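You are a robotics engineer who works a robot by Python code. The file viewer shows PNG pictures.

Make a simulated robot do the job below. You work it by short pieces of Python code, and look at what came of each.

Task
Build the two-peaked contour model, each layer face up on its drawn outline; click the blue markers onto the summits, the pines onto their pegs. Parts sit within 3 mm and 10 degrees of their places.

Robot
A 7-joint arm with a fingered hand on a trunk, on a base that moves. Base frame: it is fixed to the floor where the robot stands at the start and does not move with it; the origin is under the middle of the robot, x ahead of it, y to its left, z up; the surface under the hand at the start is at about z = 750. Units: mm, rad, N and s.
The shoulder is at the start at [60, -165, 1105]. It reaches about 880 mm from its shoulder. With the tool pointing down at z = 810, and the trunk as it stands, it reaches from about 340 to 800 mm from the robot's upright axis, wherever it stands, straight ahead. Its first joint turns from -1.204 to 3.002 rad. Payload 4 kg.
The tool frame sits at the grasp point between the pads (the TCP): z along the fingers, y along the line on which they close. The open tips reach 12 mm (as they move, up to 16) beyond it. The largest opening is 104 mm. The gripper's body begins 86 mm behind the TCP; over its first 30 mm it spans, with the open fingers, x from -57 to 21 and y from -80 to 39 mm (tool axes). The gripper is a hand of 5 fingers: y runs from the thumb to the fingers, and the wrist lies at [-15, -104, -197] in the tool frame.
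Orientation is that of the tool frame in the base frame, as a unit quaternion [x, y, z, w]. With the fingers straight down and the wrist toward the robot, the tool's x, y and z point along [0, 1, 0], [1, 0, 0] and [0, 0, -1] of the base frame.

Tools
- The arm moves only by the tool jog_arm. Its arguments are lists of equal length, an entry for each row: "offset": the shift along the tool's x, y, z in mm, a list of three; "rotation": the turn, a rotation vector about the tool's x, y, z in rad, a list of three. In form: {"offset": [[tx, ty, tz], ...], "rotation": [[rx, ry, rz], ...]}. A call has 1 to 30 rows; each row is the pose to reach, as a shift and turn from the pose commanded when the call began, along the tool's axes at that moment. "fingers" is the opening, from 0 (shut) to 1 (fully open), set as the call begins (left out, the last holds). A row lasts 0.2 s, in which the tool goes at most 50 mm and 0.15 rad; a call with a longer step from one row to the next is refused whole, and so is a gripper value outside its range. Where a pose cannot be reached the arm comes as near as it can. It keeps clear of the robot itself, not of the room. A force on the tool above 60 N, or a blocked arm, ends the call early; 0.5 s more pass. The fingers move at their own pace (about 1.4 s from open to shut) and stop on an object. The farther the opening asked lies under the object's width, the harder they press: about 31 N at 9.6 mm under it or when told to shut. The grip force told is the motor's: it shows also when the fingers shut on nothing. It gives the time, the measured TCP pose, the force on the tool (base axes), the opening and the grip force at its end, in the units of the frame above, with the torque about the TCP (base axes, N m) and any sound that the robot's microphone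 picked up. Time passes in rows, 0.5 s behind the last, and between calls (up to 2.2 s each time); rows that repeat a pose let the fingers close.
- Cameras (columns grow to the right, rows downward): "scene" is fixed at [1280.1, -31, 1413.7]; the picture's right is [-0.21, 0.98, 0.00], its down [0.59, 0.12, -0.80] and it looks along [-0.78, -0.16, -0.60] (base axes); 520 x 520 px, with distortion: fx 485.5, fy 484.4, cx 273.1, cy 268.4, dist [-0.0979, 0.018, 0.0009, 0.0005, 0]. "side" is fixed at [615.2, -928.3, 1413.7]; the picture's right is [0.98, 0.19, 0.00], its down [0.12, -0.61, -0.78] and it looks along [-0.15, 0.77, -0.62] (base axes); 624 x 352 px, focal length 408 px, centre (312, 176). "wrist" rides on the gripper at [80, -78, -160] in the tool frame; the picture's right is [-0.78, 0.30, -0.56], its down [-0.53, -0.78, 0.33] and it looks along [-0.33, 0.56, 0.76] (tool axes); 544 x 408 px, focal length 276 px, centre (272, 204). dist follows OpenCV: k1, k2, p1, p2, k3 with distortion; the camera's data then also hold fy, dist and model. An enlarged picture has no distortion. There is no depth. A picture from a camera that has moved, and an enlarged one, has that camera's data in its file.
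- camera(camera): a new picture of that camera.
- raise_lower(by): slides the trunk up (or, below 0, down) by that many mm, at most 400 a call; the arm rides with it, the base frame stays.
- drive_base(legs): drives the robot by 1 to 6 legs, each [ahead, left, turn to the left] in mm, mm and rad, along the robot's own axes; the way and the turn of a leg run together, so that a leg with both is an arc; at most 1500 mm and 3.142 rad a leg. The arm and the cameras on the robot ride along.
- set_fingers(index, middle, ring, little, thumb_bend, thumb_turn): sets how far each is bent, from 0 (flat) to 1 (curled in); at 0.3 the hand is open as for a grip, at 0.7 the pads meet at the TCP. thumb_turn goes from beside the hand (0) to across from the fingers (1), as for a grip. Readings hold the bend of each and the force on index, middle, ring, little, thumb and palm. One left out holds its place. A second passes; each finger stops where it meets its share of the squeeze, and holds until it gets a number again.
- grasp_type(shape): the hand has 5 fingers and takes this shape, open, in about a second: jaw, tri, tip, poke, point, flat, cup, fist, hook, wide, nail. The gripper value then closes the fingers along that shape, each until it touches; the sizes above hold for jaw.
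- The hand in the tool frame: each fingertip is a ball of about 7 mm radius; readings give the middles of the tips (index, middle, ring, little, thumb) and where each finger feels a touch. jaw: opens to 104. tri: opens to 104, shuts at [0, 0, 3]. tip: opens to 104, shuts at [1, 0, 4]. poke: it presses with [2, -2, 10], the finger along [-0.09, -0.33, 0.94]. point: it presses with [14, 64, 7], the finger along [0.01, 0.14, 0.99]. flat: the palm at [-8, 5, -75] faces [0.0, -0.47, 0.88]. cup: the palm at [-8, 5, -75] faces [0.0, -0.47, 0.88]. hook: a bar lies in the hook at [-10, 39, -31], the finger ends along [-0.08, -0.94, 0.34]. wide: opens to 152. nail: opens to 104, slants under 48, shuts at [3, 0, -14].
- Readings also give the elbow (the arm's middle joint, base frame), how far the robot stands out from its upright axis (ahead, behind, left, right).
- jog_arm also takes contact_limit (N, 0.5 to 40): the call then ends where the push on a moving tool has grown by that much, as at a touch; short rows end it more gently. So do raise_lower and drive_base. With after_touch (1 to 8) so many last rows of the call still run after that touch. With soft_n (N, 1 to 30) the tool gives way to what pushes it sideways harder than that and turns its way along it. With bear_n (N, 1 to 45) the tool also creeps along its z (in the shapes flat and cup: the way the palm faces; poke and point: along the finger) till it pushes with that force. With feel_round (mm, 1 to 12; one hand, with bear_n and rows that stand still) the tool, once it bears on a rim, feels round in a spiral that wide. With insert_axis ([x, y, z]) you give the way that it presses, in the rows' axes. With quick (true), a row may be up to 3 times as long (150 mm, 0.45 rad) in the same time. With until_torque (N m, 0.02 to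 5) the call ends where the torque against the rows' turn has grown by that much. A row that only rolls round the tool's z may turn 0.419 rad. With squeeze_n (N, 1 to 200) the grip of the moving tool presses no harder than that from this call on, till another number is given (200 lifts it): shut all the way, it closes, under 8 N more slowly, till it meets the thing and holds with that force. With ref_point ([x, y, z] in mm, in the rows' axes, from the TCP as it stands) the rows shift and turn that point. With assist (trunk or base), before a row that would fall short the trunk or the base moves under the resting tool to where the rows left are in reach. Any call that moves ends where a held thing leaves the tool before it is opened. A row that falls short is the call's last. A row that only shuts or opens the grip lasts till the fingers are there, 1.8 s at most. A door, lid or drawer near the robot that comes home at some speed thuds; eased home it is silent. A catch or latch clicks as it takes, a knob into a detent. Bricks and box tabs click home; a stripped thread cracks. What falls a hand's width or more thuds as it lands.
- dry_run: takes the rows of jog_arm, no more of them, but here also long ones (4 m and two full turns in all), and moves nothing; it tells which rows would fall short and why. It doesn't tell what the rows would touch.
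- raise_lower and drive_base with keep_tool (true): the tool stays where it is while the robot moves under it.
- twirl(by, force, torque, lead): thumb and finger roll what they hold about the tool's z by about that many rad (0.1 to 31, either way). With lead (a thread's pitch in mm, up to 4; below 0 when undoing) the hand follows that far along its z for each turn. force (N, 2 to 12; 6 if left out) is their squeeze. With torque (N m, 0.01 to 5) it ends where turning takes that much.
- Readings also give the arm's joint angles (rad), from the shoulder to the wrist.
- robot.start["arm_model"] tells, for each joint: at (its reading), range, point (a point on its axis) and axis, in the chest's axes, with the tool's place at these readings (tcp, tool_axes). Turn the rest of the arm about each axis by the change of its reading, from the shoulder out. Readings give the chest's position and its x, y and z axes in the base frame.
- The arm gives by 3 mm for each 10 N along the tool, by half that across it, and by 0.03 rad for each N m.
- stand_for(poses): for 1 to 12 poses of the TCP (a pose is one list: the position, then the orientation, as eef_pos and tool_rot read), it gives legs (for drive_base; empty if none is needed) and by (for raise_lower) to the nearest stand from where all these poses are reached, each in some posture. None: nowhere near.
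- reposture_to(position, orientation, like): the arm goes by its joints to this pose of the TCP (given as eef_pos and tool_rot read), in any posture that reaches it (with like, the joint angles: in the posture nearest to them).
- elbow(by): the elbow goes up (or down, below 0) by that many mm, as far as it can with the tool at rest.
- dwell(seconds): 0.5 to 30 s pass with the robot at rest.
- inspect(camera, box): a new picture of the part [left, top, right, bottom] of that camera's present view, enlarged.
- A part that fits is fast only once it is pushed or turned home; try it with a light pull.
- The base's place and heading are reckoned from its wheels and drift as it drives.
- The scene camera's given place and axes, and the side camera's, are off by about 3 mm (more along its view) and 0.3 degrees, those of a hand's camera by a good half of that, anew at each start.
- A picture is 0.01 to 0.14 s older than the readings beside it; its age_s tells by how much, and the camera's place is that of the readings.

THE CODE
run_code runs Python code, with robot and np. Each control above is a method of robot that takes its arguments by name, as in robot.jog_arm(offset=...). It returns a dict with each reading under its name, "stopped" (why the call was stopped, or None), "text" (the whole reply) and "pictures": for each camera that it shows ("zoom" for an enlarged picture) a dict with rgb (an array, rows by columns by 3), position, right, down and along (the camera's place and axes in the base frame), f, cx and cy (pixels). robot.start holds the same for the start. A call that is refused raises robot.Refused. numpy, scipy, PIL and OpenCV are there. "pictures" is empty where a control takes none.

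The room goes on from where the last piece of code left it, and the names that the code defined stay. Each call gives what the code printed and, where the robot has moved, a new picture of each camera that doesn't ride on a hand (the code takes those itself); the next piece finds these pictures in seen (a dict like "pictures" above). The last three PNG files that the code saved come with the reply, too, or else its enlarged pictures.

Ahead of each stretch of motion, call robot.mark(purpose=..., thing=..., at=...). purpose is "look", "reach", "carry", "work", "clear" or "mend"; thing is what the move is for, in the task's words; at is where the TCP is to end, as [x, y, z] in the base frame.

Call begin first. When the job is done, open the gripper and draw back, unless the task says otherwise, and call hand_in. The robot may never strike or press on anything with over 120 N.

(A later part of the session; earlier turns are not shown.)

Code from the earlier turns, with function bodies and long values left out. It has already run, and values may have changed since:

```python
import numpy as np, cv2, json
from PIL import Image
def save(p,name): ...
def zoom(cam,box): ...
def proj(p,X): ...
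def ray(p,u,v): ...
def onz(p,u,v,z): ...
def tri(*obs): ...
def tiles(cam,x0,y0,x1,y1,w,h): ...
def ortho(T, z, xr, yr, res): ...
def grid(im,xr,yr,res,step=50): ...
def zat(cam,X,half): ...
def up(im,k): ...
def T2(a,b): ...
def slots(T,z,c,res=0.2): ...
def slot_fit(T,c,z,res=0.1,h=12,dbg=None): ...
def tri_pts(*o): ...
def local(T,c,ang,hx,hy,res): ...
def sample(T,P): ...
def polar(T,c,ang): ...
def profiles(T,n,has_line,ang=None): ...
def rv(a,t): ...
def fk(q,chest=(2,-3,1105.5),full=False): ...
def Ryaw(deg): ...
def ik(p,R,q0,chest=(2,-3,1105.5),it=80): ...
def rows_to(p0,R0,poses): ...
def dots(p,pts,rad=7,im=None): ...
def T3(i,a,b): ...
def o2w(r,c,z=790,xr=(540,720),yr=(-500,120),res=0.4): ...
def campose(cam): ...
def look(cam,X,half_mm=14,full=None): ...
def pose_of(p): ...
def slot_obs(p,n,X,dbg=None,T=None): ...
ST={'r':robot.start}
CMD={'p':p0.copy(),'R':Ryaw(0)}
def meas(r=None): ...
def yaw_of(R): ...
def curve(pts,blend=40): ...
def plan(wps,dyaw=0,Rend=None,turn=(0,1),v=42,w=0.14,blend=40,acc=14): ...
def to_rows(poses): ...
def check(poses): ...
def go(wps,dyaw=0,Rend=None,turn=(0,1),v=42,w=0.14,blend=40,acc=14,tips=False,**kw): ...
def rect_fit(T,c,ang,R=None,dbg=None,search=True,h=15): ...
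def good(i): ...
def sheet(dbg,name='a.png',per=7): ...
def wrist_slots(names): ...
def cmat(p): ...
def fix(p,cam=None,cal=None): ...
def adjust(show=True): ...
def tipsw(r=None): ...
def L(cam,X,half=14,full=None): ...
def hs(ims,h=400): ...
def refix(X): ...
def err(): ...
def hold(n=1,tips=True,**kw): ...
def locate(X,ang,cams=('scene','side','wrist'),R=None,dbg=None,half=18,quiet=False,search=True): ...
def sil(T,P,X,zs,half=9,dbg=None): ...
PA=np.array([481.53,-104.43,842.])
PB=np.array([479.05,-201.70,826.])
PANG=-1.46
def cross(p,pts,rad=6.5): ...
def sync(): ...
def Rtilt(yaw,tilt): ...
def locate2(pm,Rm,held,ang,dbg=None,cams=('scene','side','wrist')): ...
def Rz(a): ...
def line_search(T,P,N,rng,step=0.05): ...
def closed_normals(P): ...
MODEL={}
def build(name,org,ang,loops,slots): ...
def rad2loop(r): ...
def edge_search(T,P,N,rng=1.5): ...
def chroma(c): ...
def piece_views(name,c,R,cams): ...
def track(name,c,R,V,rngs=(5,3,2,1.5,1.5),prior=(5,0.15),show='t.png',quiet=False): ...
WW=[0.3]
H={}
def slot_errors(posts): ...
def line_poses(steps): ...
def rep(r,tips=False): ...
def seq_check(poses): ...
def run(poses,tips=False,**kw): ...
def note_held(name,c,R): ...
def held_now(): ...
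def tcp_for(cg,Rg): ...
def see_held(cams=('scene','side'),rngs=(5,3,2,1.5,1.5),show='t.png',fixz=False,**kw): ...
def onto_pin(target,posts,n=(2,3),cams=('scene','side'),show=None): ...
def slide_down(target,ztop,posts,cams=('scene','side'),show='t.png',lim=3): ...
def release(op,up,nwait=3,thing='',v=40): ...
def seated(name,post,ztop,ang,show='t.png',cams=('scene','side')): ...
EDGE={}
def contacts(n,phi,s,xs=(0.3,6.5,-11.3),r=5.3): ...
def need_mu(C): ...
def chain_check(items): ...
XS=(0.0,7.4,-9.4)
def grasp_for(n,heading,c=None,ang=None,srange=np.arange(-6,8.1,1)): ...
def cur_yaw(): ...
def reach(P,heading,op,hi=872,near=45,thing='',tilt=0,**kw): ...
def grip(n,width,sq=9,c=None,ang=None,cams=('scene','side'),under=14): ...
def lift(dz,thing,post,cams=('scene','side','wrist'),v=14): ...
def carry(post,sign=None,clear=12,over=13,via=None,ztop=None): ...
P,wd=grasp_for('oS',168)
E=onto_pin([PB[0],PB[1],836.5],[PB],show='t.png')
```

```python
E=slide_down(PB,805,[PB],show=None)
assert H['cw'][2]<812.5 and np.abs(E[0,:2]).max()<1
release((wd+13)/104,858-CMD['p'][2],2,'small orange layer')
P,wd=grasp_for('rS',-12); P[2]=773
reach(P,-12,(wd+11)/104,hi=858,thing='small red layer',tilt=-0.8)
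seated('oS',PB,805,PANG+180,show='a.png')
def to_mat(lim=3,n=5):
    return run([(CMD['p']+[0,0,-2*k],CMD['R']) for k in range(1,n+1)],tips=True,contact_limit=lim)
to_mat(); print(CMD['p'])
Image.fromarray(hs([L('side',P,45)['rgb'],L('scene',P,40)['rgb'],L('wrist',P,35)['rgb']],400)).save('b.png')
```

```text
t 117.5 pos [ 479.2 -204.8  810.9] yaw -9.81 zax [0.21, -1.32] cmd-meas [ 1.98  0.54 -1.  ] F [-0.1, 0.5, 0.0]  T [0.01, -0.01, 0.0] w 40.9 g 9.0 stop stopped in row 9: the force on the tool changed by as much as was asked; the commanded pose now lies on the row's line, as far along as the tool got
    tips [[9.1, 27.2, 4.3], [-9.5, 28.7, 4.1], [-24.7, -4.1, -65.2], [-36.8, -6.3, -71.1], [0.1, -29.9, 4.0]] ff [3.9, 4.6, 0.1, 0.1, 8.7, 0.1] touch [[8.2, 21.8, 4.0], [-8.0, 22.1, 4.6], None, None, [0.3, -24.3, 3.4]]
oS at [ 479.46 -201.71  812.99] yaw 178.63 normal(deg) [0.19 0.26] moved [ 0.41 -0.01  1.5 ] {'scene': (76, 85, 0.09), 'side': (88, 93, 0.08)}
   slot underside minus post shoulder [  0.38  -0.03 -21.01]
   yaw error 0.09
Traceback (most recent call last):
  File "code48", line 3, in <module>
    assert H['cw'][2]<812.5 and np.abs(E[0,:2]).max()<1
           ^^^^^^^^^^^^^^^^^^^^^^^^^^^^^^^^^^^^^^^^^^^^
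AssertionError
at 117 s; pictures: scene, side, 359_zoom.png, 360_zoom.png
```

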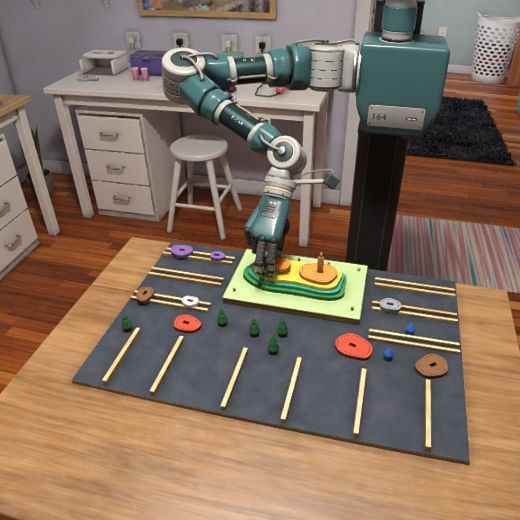

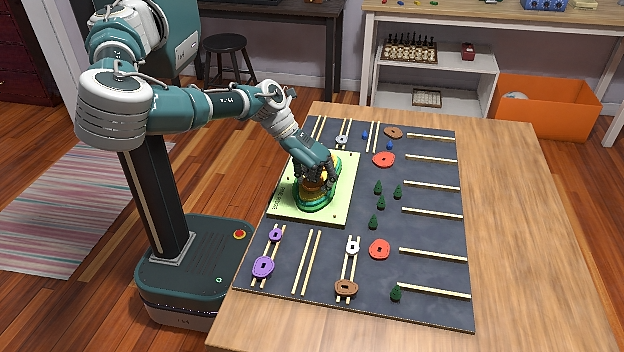

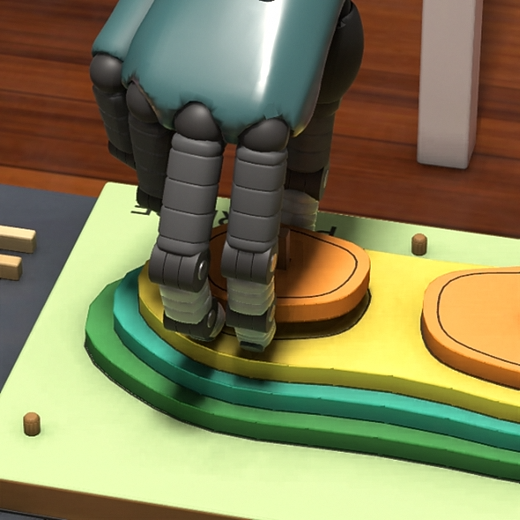

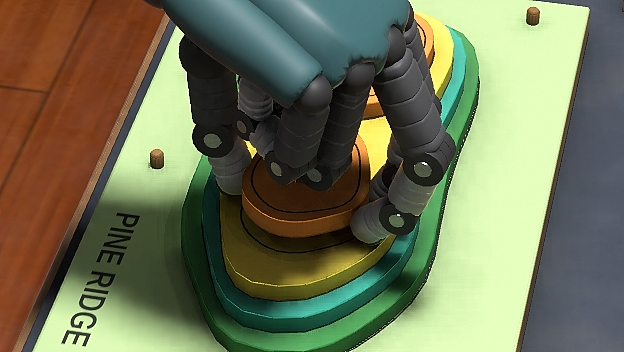

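```python
release((wd+13)/104,858-CMD['p'][2],2,'small orange layer')
P,wd=grasp_for('rS',-12); P[2]=773
reach(P,-12,(wd+11)/104,hi=858,thing='small red layer',tilt=-0.8)
seated('oS',PB,805,PANG+180,show='a.png')
def to_mat(lim=3,n=5):
    return run([(CMD['p']+[0,0,-2*k],CMD['R']) for k in range(1,n+1)],tips=True,contact_limit=lim)
to_mat(); print(CMD['p'])
Image.fromarray(hs([L('side',P,45)['rgb'],L('scene',P,40)['rgb'],L('wrist',P,35)['rgb']],400)).save('b.png')
```

```text
t 120.0 pos [ 478.1 -204.6  857.6] yaw -9.81 zax [0.37, -1.33] cmd-meas [3.08 0.34 0.4 ] F [-0.3, -0.8, 0.6]  T [0.04, 0.0, 0.04] w 61.8 g 0.2 stop None
rS heading -12 s -2.0 q 0.04 width 40.7 normals x [-0.02, -0.18, 0.24]
t 123.5 pos [ 644.5 -344.4  774. ] yaw -11.93 zax [0.84, -0.5] cmd-meas [ 1.34  0.35 -1.  ] F [0.3, 0.3, 0.0]  T [0.0, 0.01, -0.02] w 51.5 g 0.0 stop None
    tips [[8.4, 33.1, 4.2], [-8.1, 32.9, 3.7], [-24.4, -7.3, -54.6], [-36.7, -8.3, -61.7], [0.3, -33.6, 2.6]] ff [0.1, 0.0, 0.0, 0.0, 0.0, 0.0] touch None
oS at [ 479.1  -201.73  805.09] yaw 178.71 normal(deg) [-0.06 -0.03] moved [ 0.05 -0.03  0.09] {'scene': (143, 151, 0.11), 'side': (117, 128, 0.09)}
t 124.8 pos [ 644.7 -345.8  773. ] yaw -11.93 zax [0.84, -0.5] cmd-meas [ 1.14  1.75 -1.  ] F [-0.5, -0.1, 0.8]  T [0.0, -0.01, -0.01] w 51.9 g 0.1 stop stopped in row 4: the force on the tool changed by as much as was asked; the commanded pose now lies on the row's line, as far along as the tool got
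    tips [[8.4, 33.1, 4.2], [-8.1, 32.9, 3.7], [-24.4, -7.3, -54.6], [-36.7, -8.3, -61.7], [0.3, -33.6, 2.6]] ff [0.0, 0.0, 0.0, 0.0, 0.3, 0.1] touch None
[ 645.84 -344.05  772.  ]
at 125 s; pictures: scene, side, a.png, b.png
```

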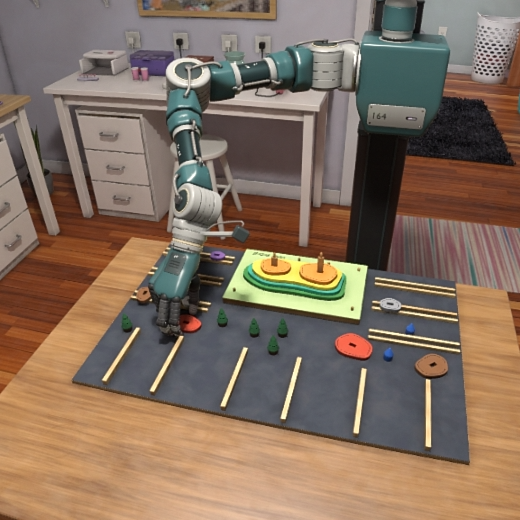

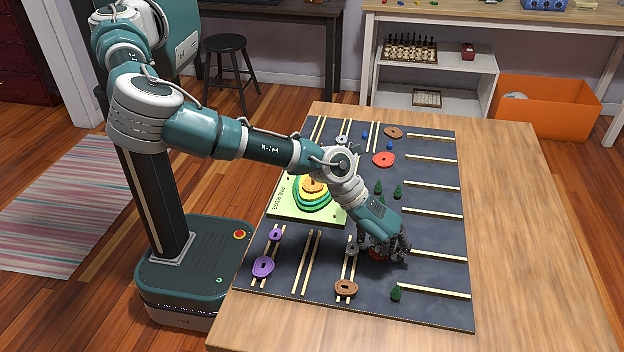

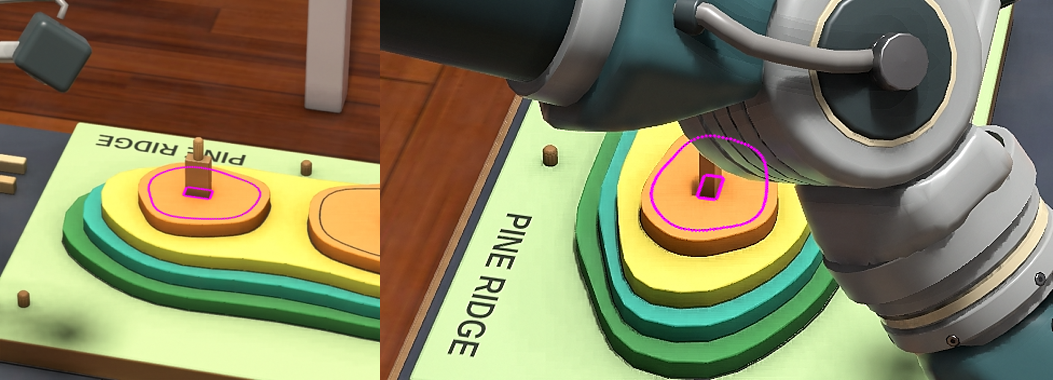

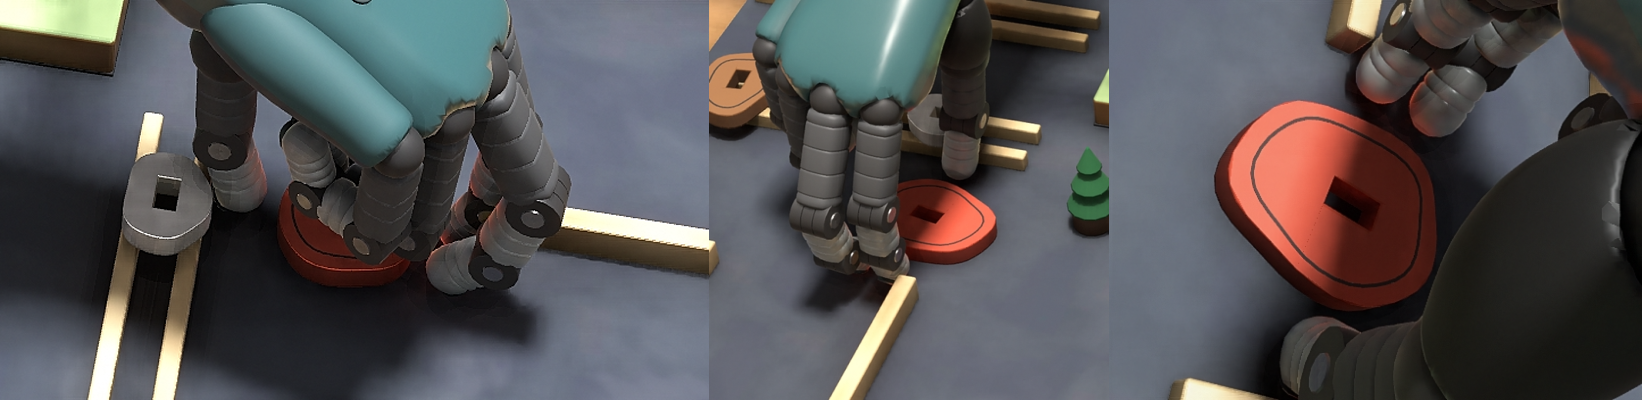

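```python
def wrist_tcp(name,c,R):
    """true TCP from the wrist camera's view of a layer whose pose is known"""
    V=piece_views(name,c,R,('wrist',)); WW[0]=1
    c2,R2=track(name,c,R,V,rngs=(5,4,3,2,1.5,1.5),prior=(5,0.003),show=None); WW[0]=0.05
    p=meas()[0]+(c-c2); print('TCP by wrist camera',p,'reading',meas()[0],'cmd',CMD['p']); return p
pt=wrist_tcp('rS',MODEL['rS']['org'],Rz(MODEL['rS']['ang']))
Rm=meas()[1]; tp=np.array([pt+Rm@np.array(t) for t in ST['r']['fingertips']]); print(tp)
sel=tp[[0,1,4]]
def cross2(p):
    im=cross(p,sel,7)
    for X in sel:
        u,v=proj(p,np.r_[X[:2],757.1]); cv2.drawMarker(im,(int(u),int(v)),(0,255,0),cv2.MARKER_TILTED_CROSS,8,1)
    return im
Image.fromarray(hs([cross2(L('side',tp[4],16)),cross2(L('side',tp[1],16))],440)).save('a.png')
Image.fromarray(hs([cross2(L('scene',tp[4],14)),cross2(L('scene',tp[0],16)),cross2(L('wrist',tp[0],16))],440)).save('b.png')
```

```text
rS at [ 645.96 -341.94  765.45] yaw -12.16 normal(deg) [-0.05 -0.01] moved [-0.52  0.19  0.32] {'wrist': (170, 170, 0.04)}
TCP by wrist camera [ 645.22 -345.99  772.68] reading [ 644.7 -345.8  773. ] cmd [ 645.84 -344.05  772.  ]
[[ 679.4  -344.65  768.97]
 [ 675.78 -360.75  769.55]
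 [ 632.23 -367.88  827.28]
 [ 628.6  -379.65  834.43]
 [ 612.45 -338.78  769.53]]
at 125 s; pictures: a.png, b.png
```

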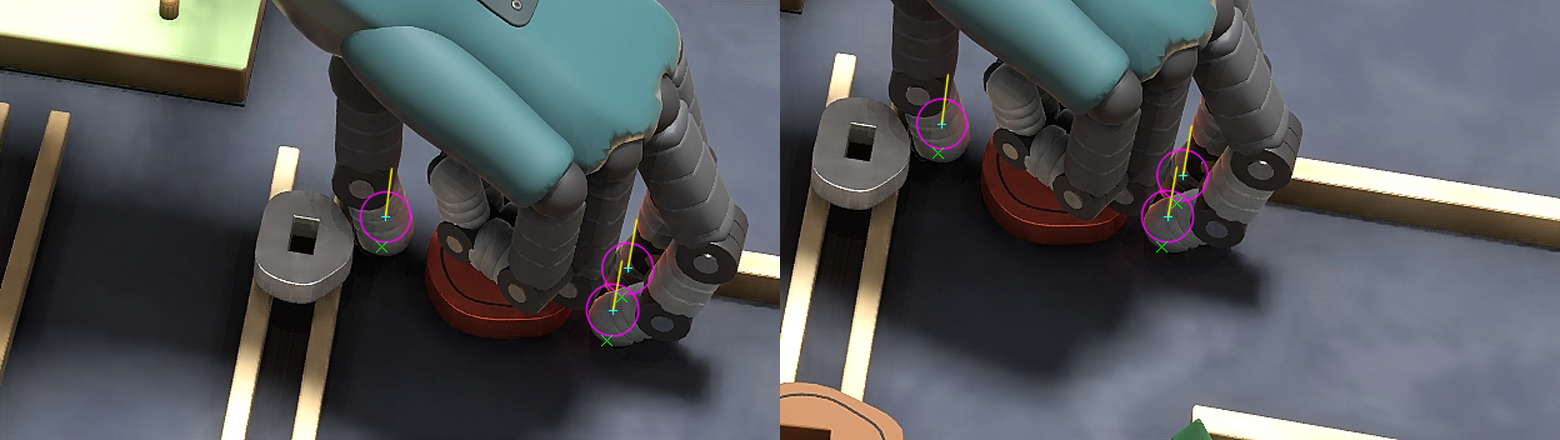

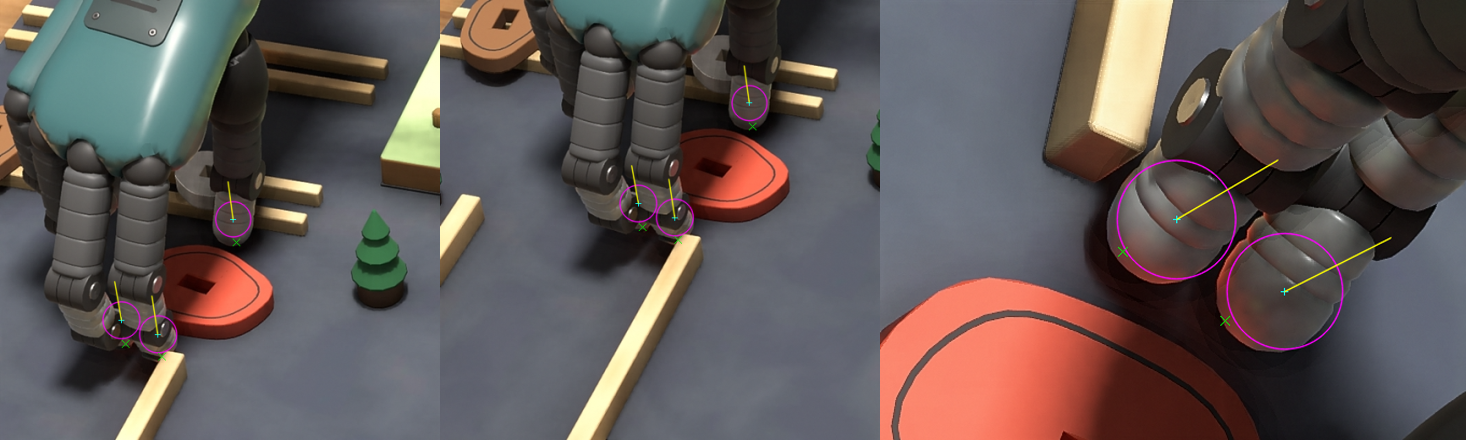

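```python
run(line_poses([(CMD['p']+[0,0.8,-2.2],Rtilt(-12,0.9),2)]),tips=True)
grip('rS',wd,sq=7)
c,R=see_held(cams=('scene','side'),rngs=(5,3,2,1.5,1.5))
Image.fromarray(hs([L('side',P,35)['rgb'],L('wrist',P,35)['rgb']],440)).save('b.png')
```

```text
t 125.6 pos [ 643.3 -345.2  770.9] yaw -11.93 zax [-0.48, 0.05] cmd-meas [ 2.54  1.95 -1.1 ] F [-0.2, -0.7, 3.4]  T [-0.04, -0.09, -0.04] w 51.5 g 0.1 stop None
    tips [[8.4, 33.1, 4.2], [-8.1, 32.9, 3.7], [-24.4, -7.3, -54.6], [-36.7, -8.3, -61.7], [0.3, -33.6, 2.6]] ff [2.2, 0.7, 0.0, 0.1, 0.0, 0.1] touch [[11.5, 35.6, 11.7], [-13.6, 32.0, 11.5], None, None, None]
t 126.7 pos [ 644.3 -344.8  771.3] yaw -11.93 zax [-0.56, 0.14] cmd-meas [ 1.54  1.55 -1.5 ] F [0.3, 0.0, 3.0] [0.29, -0.46, 3.25] T [0.04, -0.11, 0.02] w 38.0 g 7.2 stop None
    tips [[8.6, 26.4, 4.3], [-9.5, 26.8, 4.4], [-25.8, -7.6, -59.3], [-35.9, -7.8, -65.5], [-0.1, -25.0, 1.4]] ff [6.1, 3.2, 0.0, 0.0, 5.6, 0.0] touch [[9.6, 24.5, 9.3], [-8.3, 20.4, 4.3], None, None, [0.8, -19.4, 4.2]]
rS at [ 647.81 -341.06  765.61] yaw -13.32 normal(deg) [0.81 0.14] moved [1.34 1.07 0.48] {'scene': (122, 126, 0.06), 'side': (38, 39, 0.06)}
at 127 s; pictures: scene, side, t.png, b.png
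```

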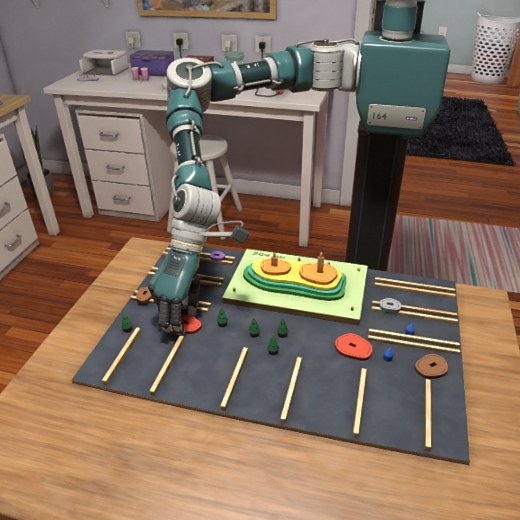

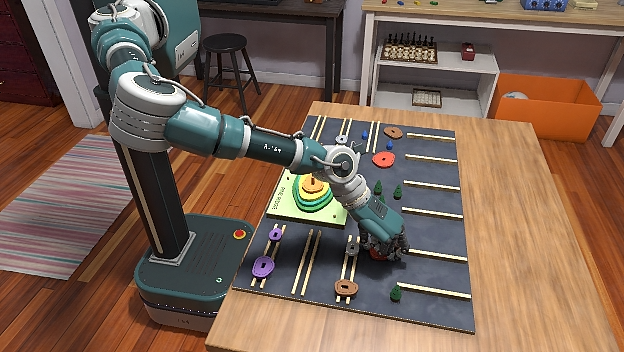

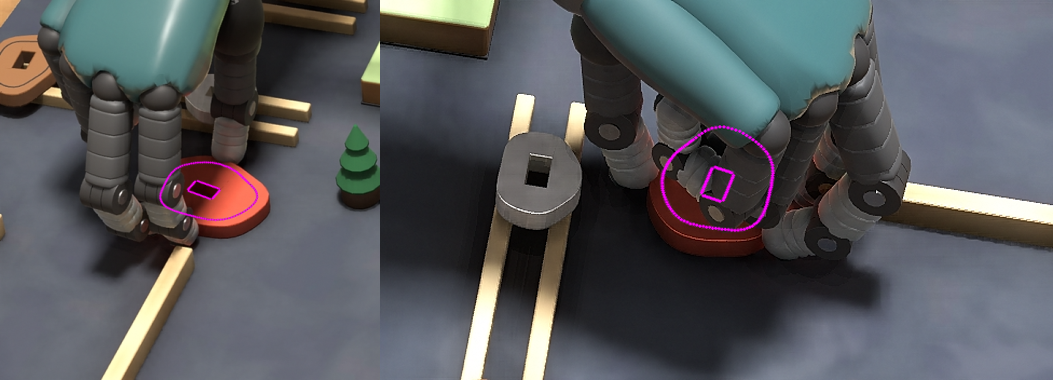

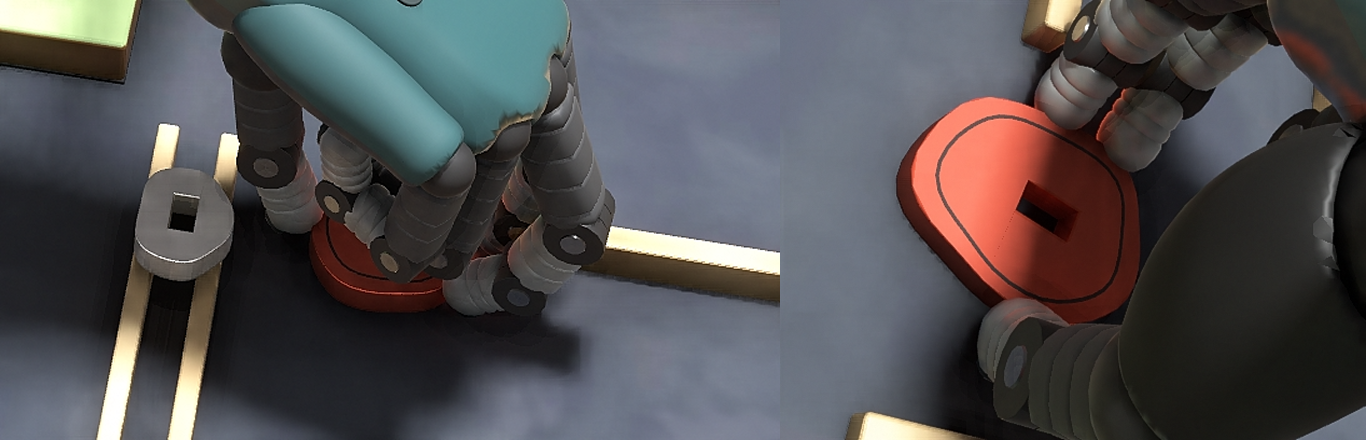

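```python
robot.mark(purpose='reach',thing='small red layer',at=CMD['p'].round().tolist())
def pivot(pt_tool,Rn): 
    return CMD['p']+CMD['R']@np.array(pt_tool)-Rn@np.array(pt_tool)
Rn=Rtilt(-12,-2.4); pn=pivot([0,26,11.5],Rn)
run([(CMD['p'],CMD['R'])]+line_poses([(pn,Rn,2)]),tips=True,fingers=44/104)
hold(1,fingers=(wd-14)/104,squeeze_n=7)
c,R=see_held(cams=('scene','side'),rngs=(5,3,2,1.5,1.5),show=None)
Image.fromarray(hs([L('side',P,35)['rgb'],L('wrist',P,35)['rgb']],440)).save('b.png')
```

```text
t 128.4 pos [ 643.6 -343.3  772.2] yaw -11.85 zax [2.06, -0.54] cmd-meas [ 1.61  0.19 -3.91] F [-0.5, -0.5, 7.0]  T [0.08, 0.24, 0.05] w 43.6 g 0.1 stop None
    tips [[8.4, 29.5, 4.6], [-9.0, 28.6, 3.5], [-25.8, -7.6, -59.3], [-35.9, -7.8, -65.5], [-1.0, -28.5, 1.2]] ff [0.0, 0.1, 0.1, 0.0, 7.5, 0.0] touch [None, None, None, None, [2.8, -32.2, 10.7]]
t 129.3 pos [ 643.3 -343.   772.2] yaw -11.76 zax [1.97, -0.61] cmd-meas [ 1.91 -0.11 -3.91] F [-1.1, -0.3, 7.2] [-0.79, -0.57, 7.47] T [0.07, 0.18, -0.02] w 37.9 g 7.1 stop None
    tips [[8.5, 23.8, 4.0], [-8.6, 24.3, 3.6], [-25.5, -7.1, -58.2], [-36.2, -8.0, -64.5], [-0.3, -28.0, 2.9]] ff [1.8, 1.8, 0.1, 0.0, 9.7, 0.0] touch [[8.1, 19.2, 4.3], [-8.0, 19.4, 4.8], None, None, [2.8, -28.0, 9.3]]
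rS at [ 644.96 -340.39  765.14] yaw -12.67 normal(deg) [-0.07 -0.03] moved [-2.46  0.59  0.94] {'scene': (118, 122, 0.08), 'side': (41, 41, 0.08)}
at 129 s; pictures: scene, side, b.png
```

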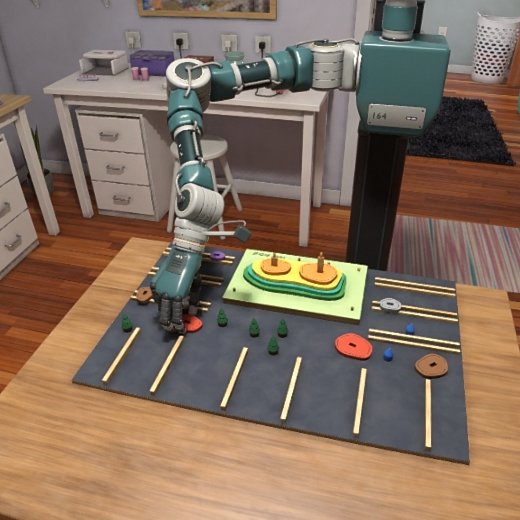

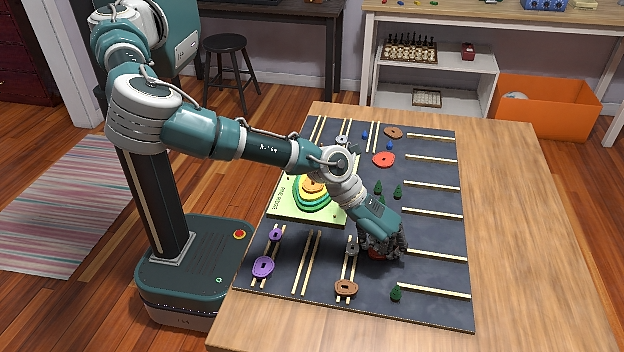

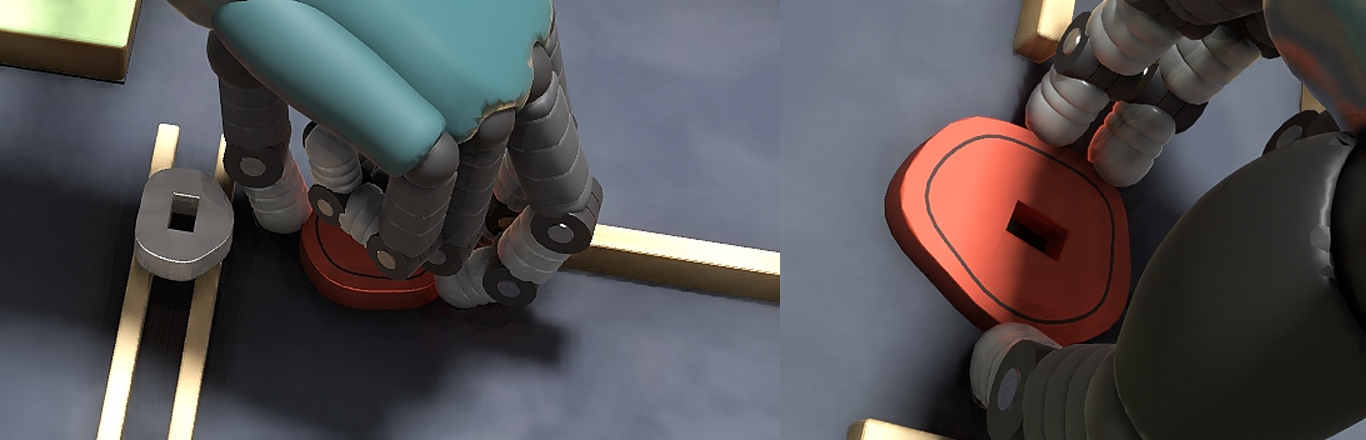

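```python
Rn=Rtilt(-12,-0.8); pn=CMD['p']+[0,0,0.6]
run(line_poses([(pn,Rn,2)]),tips=True)
robot.mark(purpose='carry',thing='small red layer',at=[479,-202,815])
go([CMD['p']+[0,0,14]],v=4,acc=1.5,tips=True)
c,R=track('rS',H['cw']+[0,0,12],H['Rw'],piece_views('rS',H['cw']+[0,0,12],H['Rw'],('scene','side')),rngs=(7,5,3,2,1.5,1.5),prior=(5,0.2)); note_held('rS',c,R)
Image.fromarray(hs([L('side',c,35)['rgb'],L('wrist',c,35)['rgb']],440)).save('b.png')
```

```text
t 130.1 pos [ 643.5 -343.1  772.2] yaw -11.77 zax [0.95, -0.26] cmd-meas [ 1.71 -0.01 -3.31] F [-0.3, -0.8, 7.8]  T [0.04, 0.11, 0.07] w 34.6 g 7.3 stop None
    tips [[8.7, 23.8, 3.8], [-8.6, 24.3, 3.6], [-25.1, -7.5, -64.0], [-35.7, -6.3, -68.9], [-0.3, -28.0, 2.9]] ff [3.4, 3.5, 0.0, 0.0, 10.2, 0.0] touch [[7.4, 17.9, 4.8], [-7.7, 19.3, 4.9], None, None, [1.4, -25.0, 6.6]]
t 131.6 pos [ 642.7 -344.7  781.5] yaw -12.18 zax [0.95, -0.26] cmd-meas [2.51 1.59 1.39] F [0.1, 0.1, -0.2]  T [-0.04, 0.04, 0.0] w 30.2 g 5.4 stop None
    tips [[9.0, 20.1, 4.9], [-9.0, 23.5, 4.5], [-25.1, -3.7, -64.9], [-36.1, -5.7, -70.0], [-1.3, -24.6, 2.7]] ff [1.3, 3.5, 0.1, 0.1, 4.7, 0.0] touch [[10.7, 20.6, 11.2], [-5.4, 20.9, 11.7], None, None, [0.8, -19.2, 5.4]]
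rS at [ 646.88 -340.8   772.28] yaw -11.92 normal(deg) [ 7.67 -1.34] moved [ 1.93 -0.4  -4.86] {'scene': (95, 102, 0.06), 'side': (48, 48, 0.05)}
at 132 s; pictures: scene, side, t.png, b.png
```

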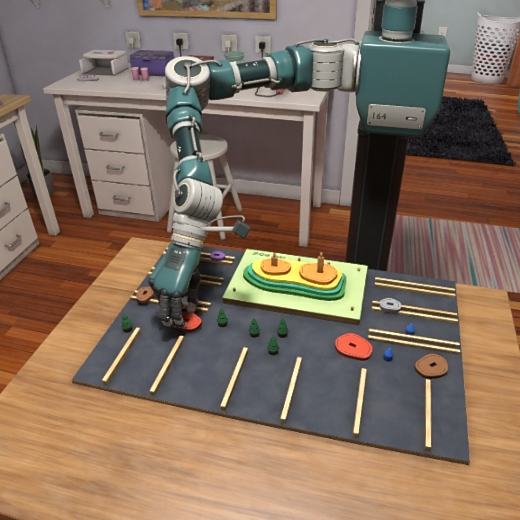

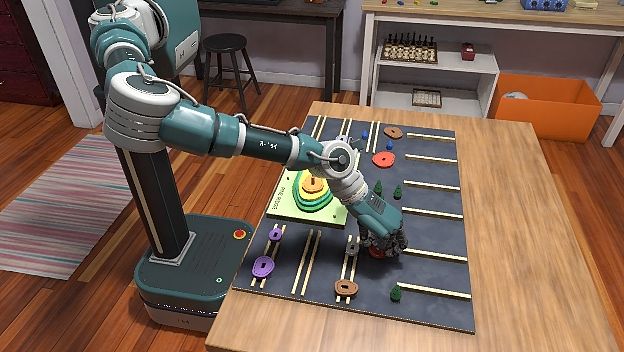

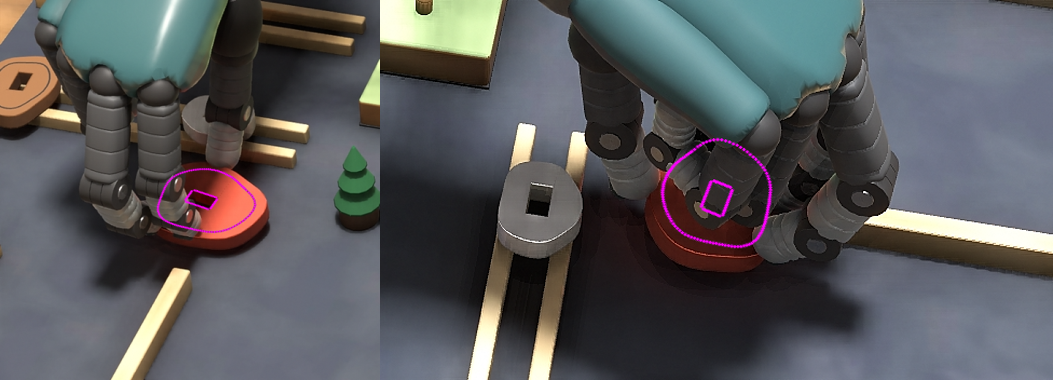

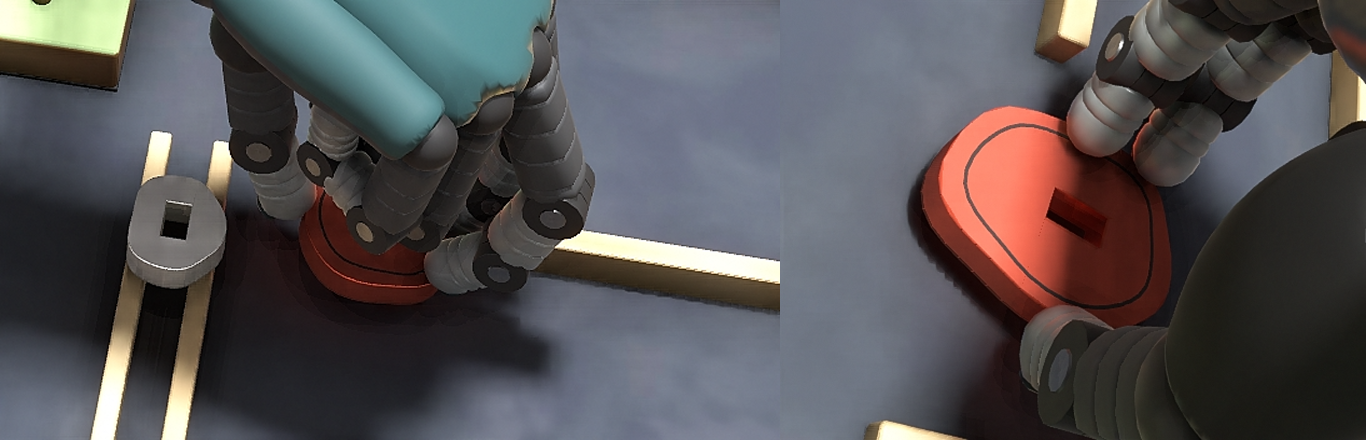

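```python
robot.mark(purpose='mend',thing='small red layer',at=[646,-343,772])
run([(CMD['p']+[0,0,-2*k],CMD['R']) for k in range(1,7)],tips=True,contact_limit=2.5)
run([(CMD['p'].copy(),CMD['R'])]*2+plan([CMD['p']+[0,0,28]],v=16,acc=8),fingers=50/104,tips=True)
rep(robot.grasp_type(shape='nail'),True)
c=np.array([646.5,-341,765.1]); c,R=track('rS',c,Rz(-12),piece_views('rS',c,Rz(-12),('scene','side')),rngs=(7,5,3,2,1.5,1.5)); cS,aS=c,np.degrees(np.arctan2(R[1,0],R[0,0]))
```

```text
t 133.1 pos [ 643.6 -345.4  777.6] yaw -12.18 zax [0.95, -0.26] cmd-meas [ 1.61  2.29 -1.  ] F [0.3, -0.1, -0.3]  T [-0.04, -0.03, -0.01] w 30.8 g 6.0 stop stopped in row 5: the force on the tool changed by as much as was asked; the commanded pose now lies on the row's line, as far along as the tool got
    tips [[9.0, 20.1, 4.9], [-7.9, 23.6, 5.7], [-25.1, -3.7, -64.9], [-36.1, -5.7, -70.0], [0.1, -23.8, 3.4]] ff [1.6, 5.0, 0.0, 0.1, 5.5, 0.1] touch [[10.1, 20.1, 10.9], [-4.9, 20.5, 12.1], None, None, [0.1, -19.0, 4.0]]
t 135.8 pos [ 643.4 -345.2  804.7] yaw -12.18 zax [0.97, -0.1] cmd-meas [ 1.81  2.09 -0.1 ] F [-0.8, 0.0, 0.8]  T [0.0, -0.01, 0.0] w 50.4 g 0.1 stop None
    tips [[8.5, 32.5, 4.1], [-8.0, 32.1, 4.2], [-25.4, -6.7, -55.6], [-36.7, -7.8, -61.5], [-0.2, -33.1, 3.0]] ff [0.1, 0.0, 0.0, 0.0, 0.0, 0.0] touch None
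t 136.7 pos [ 643.3 -345.4  804.7] yaw -12.18 zax [0.95, -0.26] cmd-meas [ 1.91  2.29 -0.1 ] F [0.4, 0.0, -1.0]  T [0.0, 0.04, 0.01] w 92.4 g 0.1 stop None
    tips [[0.1, 58.4, 1.8], [-9.6, -3.0, -45.0], [-25.4, -6.7, -55.6], [-36.7, -7.8, -61.5], [0.1, -59.4, 1.6]] ff [0.1, 0.0, 0.0, 0.0, 0.1, 0.1] touch None
rS at [ 647.   -341.05  765.24] yaw -12.51 normal(deg) [-0.07 -0.07] moved [ 0.5  -0.05  0.14] {'scene': (168, 170, 0.05), 'side': (145, 148, 0.07)}
at 137 s; pictures: scene, side, t.png
```

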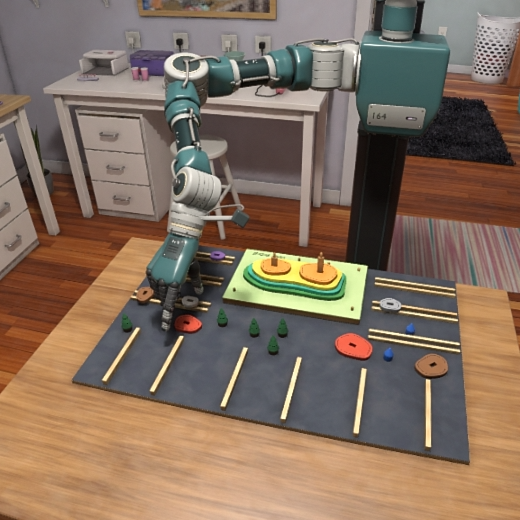

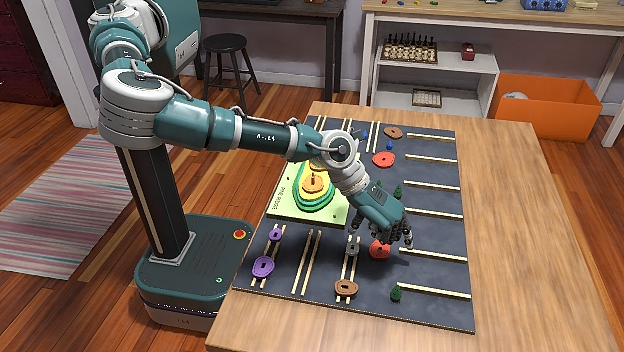

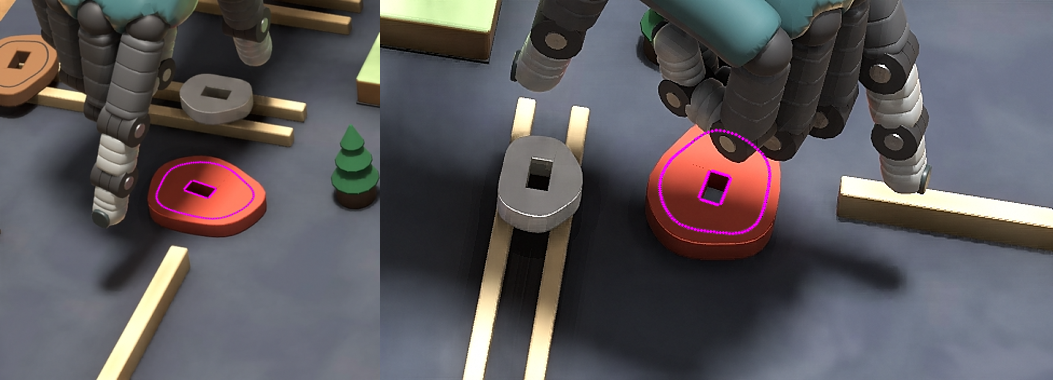

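```python
def pinch_for(n,heading,c,ang,srange=np.arange(-8,8.1,0.5),want=0):
    phi=heading-ang; best=None
    for s in srange:
        C=contacts(n,phi,s,(0,0,0),r=5.3)
        if C is None: continue
        q=max(abs(C[0][1][0]),abs(C[1][1][0]))+0.01*abs(s-want)
        if best is None or q<best[0]: best=(q,s,C)
    q,s,C=best; ym=(C[1][2][1]+C[0][2][1])/2; width=C[1][2][1]-C[0][2][1]-10.6
    ey=np.array([np.cos(np.radians(heading)),np.sin(np.radians(heading)),0]); ex=np.array([-ey[1],ey[0],0])
    E=EDGE[n]; x,y=E.T; x2,y2=np.roll(E,-1,0).T; cr=x*y2-x2*y; com=np.array([((x+x2)*cr).sum(),((y+y2)*cr).sum()])/(3*cr.sum())
    cm=Rz(ang)@np.r_[com,0]
    print(n,'heading',heading,'s',s,'width %.1f'%width,'normals',[round(float(k[1][0]),2) for k in C[:2]],'centre of mass off the pinch line %.1f'%(cm@ex-s),'slot at tool y %.1f'%(-ym))
    return c+s*ex+ym*ey,width
for h in(-30,-25,-20,-15,-12,-8,-4,0): pinch_for('rS',h,cS,aS)
P,wd=pinch_for('rS',-15,cS,aS)
robot.mark(purpose='mend',thing='small red layer',at=np.r_[P[:2],765].round().tolist())
ps=plan([np.r_[P[:2],786]],dyaw=-3,Rend=Ryaw(-15),v=4,acc=3)
run(ps,fingers=47/104,tips=True)
Image.fromarray(hs([L('side',P+[0,0,30],40)['rgb'],L('wrist',P+[0,0,25],35)['rgb'],L('scene',P+[0,0,30],40)['rgb']],420)).save('b.png')
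```

```text
rS heading -30 s -2.0 width 42.5 normals [0.1, -0.11] centre of mass off the pinch line 3.8 slot at tool y -1.1
rS heading -25 s -3.0 width 42.1 normals [0.1, -0.08] centre of mass off the pinch line 4.8 slot at tool y -0.9
rS heading -20 s -4.5 width 41.6 normals [0.08, -0.08] centre of mass off the pinch line 6.4 slot at tool y -0.8
rS heading -15 s -3.5 width 41.4 normals [0.02, -0.04] centre of mass off the pinch line 5.4 slot at tool y -0.3
rS heading -12 s -3.5 width 41.3 normals [0.03, -0.02] centre of mass off the pinch line 5.4 slot at tool y -0.2
rS heading -8 s -2.5 width 41.3 normals [-0.03, -0.02] centre of mass off the pinch line 4.3 slot at tool y 0.1
rS heading -4 s -2.5 width 41.3 normals [-0.03, 0.03] centre of mass off the pinch line 4.3 slot at tool y 0.3
rS heading 0 s -0.5 width 41.4 normals [-0.1, 0.04] centre of mass off the pinch line 2.3 slot at tool y 0.3
rS heading -15 s -3.5 width 41.4 normals [0.02, -0.04] centre of mass off the pinch line 5.4 slot at tool y -0.3
t 138.8 pos [ 645.  -345.3  787.1] yaw -14.86 zax [0.05, -0.25] cmd-meas [ 1.43  0.78 -1.1 ] F [0.0, -0.2, 0.1]  T [-0.01, 0.03, 0.0] w 46.3 g 0.1 stop None
    tips [[1.4, 30.7, -13.5], [-9.3, -4.0, -47.0], [-24.2, -8.3, -55.3], [-35.6, -8.5, -61.8], [0.8, -30.9, -14.6]] ff [0.0, 0.0, 0.1, 0.1, 0.0, 0.0] touch None
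at 139 s; pictures: scene, side, b.png
```

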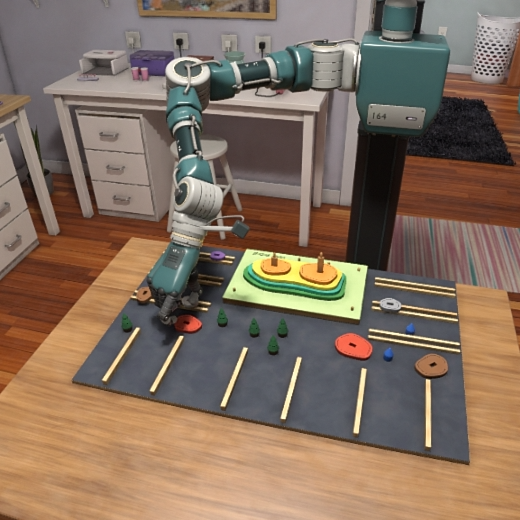

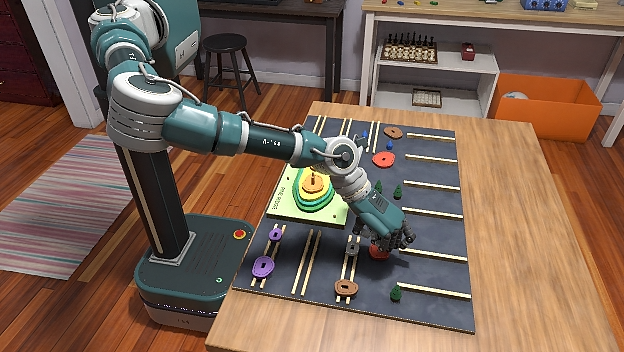

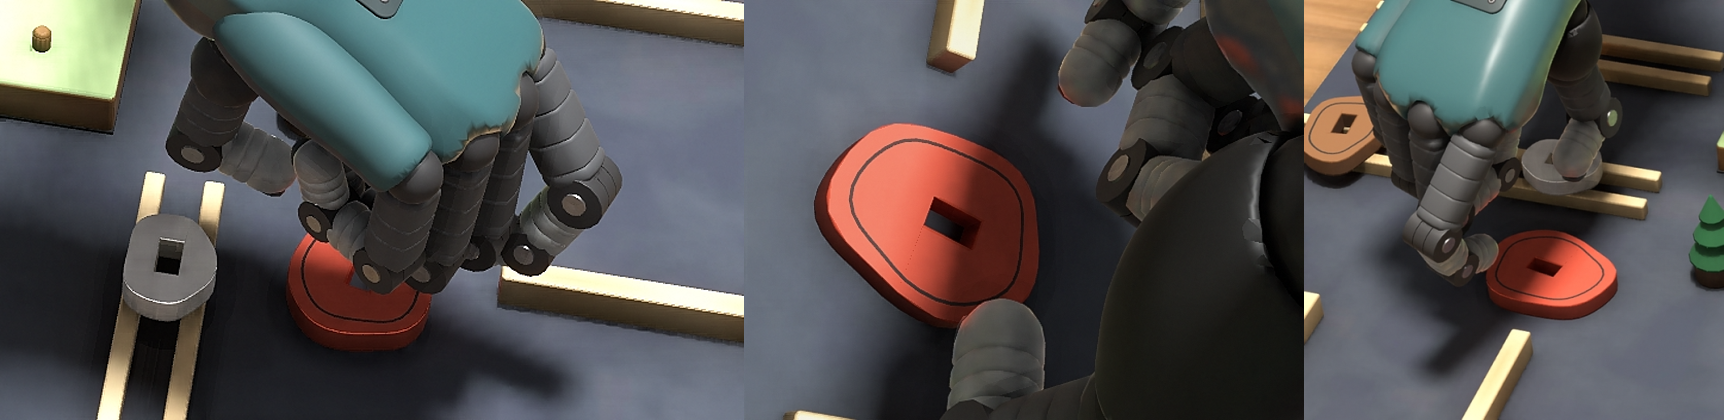

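```python
XS_SET=(0.0,7.0,-11.8)
def flat_grasp(n,heading,c,ang,ythumb=-48.5,gap=3.5):
    global XS
    keep=XS; XS=XS_SET; P,w=grasp_for(n,heading,c,ang); XS=keep
    ey=np.array([np.cos(np.radians(heading)),np.sin(np.radians(heading)),0])
    P=P+ey*(-ythumb-gap-5.3-w/2); yf=ythumb+gap+w+10.6
    return P,w,yf
bend_for=lambda y: 0.545+(25.2-y)/135
for h in(70,74,78,82,86): flat_grasp('rS',h,cS,aS)
P,wd,yf=flat_grasp('rS',78,cS,aS); print(P,yf,bend_for(yf+7))
robot.mark(purpose='mend',thing='small red layer',at=np.r_[P[:2],769].round().tolist())
rep(robot.grasp_type(shape='tri'),True)
go([np.r_[P[:2],800]],dyaw=78-cur_yaw(),Rend=Ryaw(78),fingers=82/104,w=0.146,squeeze_n=5,tips=True)
b=bend_for(yf+7); r=rep(robot.set_fingers(index=b,middle=b),True)
go([np.r_[P[:2],776]],v=8,acc=4,tips=True)
Image.fromarray(hs([L('side',P+[0,0,10],45)['rgb'],L('wrist',P,40)['rgb'],L('scene',P+[0,0,10],40)['rgb']],420)).save('b.png')
```

```text
rS heading 70 s 3.0 q 0.11 width 53.1 normals x [-0.11, -0.27, 0.44]
rS heading 74 s 2.0 q 0.05 width 53.5 normals x [-0.01, -0.22, 0.45]
rS heading 78 s 2.0 q 0.06 width 53.2 normals x [0.01, -0.29, 0.43]
rS heading 82 s 4.0 q 0.06 width 52.2 normals x [-0.06, -0.52, 0.35]
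rS heading 86 s 4.0 q 0.09 width 52.3 normals x [-0.07, -0.65, 0.36]
rS heading 78 s 2.0 q 0.06 width 53.2 normals x [0.01, -0.29, 0.43]
[ 648.07 -326.4   765.24] 18.846944123345295 0.5402078213085534
t 139.7 pos [ 644.9 -345.3  787.2] yaw -14.86 zax [0.05, -0.25] cmd-meas [ 1.53  0.78 -1.2 ] F [-1.0, 0.4, -0.1]  T [0.02, 0.01, -0.01] w 95.6 g 0.1 stop None
    tips [[8.5, 58.9, 3.1], [-9.7, 52.6, 4.0], [-24.2, -8.3, -55.3], [-35.6, -8.5, -61.8], [1.5, -58.9, 1.4]] ff [0.0, 0.0, 0.0, 0.1, 0.0, 0.1] touch None
t 143.9 pos [ 646.9 -328.5  799.9] yaw 78.07 zax [0.09, -0.24] cmd-meas [1.17 2.1  0.1 ] F [0.3, 0.1, 0.4]  T [0.0, -0.02, -0.01] w 84.1 g 0.0 stop None
    tips [[8.4, 48.5, 3.7], [-8.6, 48.1, 3.8], [-24.9, -7.1, -55.4], [-35.9, -7.4, -62.0], [0.0, -48.4, 2.8]] ff [0.0, 0.0, 0.1, 0.1, 0.0, 0.0] touch None
t 145.2 pos [ 646.9 -328.8  799.7] yaw 78.07 zax [0.09, -0.24] cmd-meas [1.17 2.4  0.3 ] F [0.4, -1.0, 0.2] [-0.06, 0.04, -0.19] T [0.03, 0.02, -0.03] w 68.9 g 0.1 stop None
    tips [[6.3, 34.2, 5.0], [-10.9, 35.6, 3.4], [-24.9, -7.1, -55.4], [-35.9, -7.4, -62.0], [0.0, -48.4, 2.8]] ff [0.0, 0.0, 0.0, 0.0, 0.0, 0.0] touch None
t 146.9 pos [ 647.1 -327.1  776. ] yaw 78.07 zax [0.09, -0.24] cmd-meas [0.97 0.7  0.  ] F [0.2, -0.1, 0.2]  T [0.06, 0.02, -0.02] w 66.6 g 0.0 stop None
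    tips [[6.2, 32.7, 7.2], [-10.3, 28.3, 5.0], [-24.9, -7.1, -55.4], [-35.9, -7.4, -62.0], [0.0, -48.4, 2.8]] ff [0.0, 0.1, 0.1, 0.0, 0.1, 0.0] touch None
at 147 s; pictures: scene, side, b.png
```

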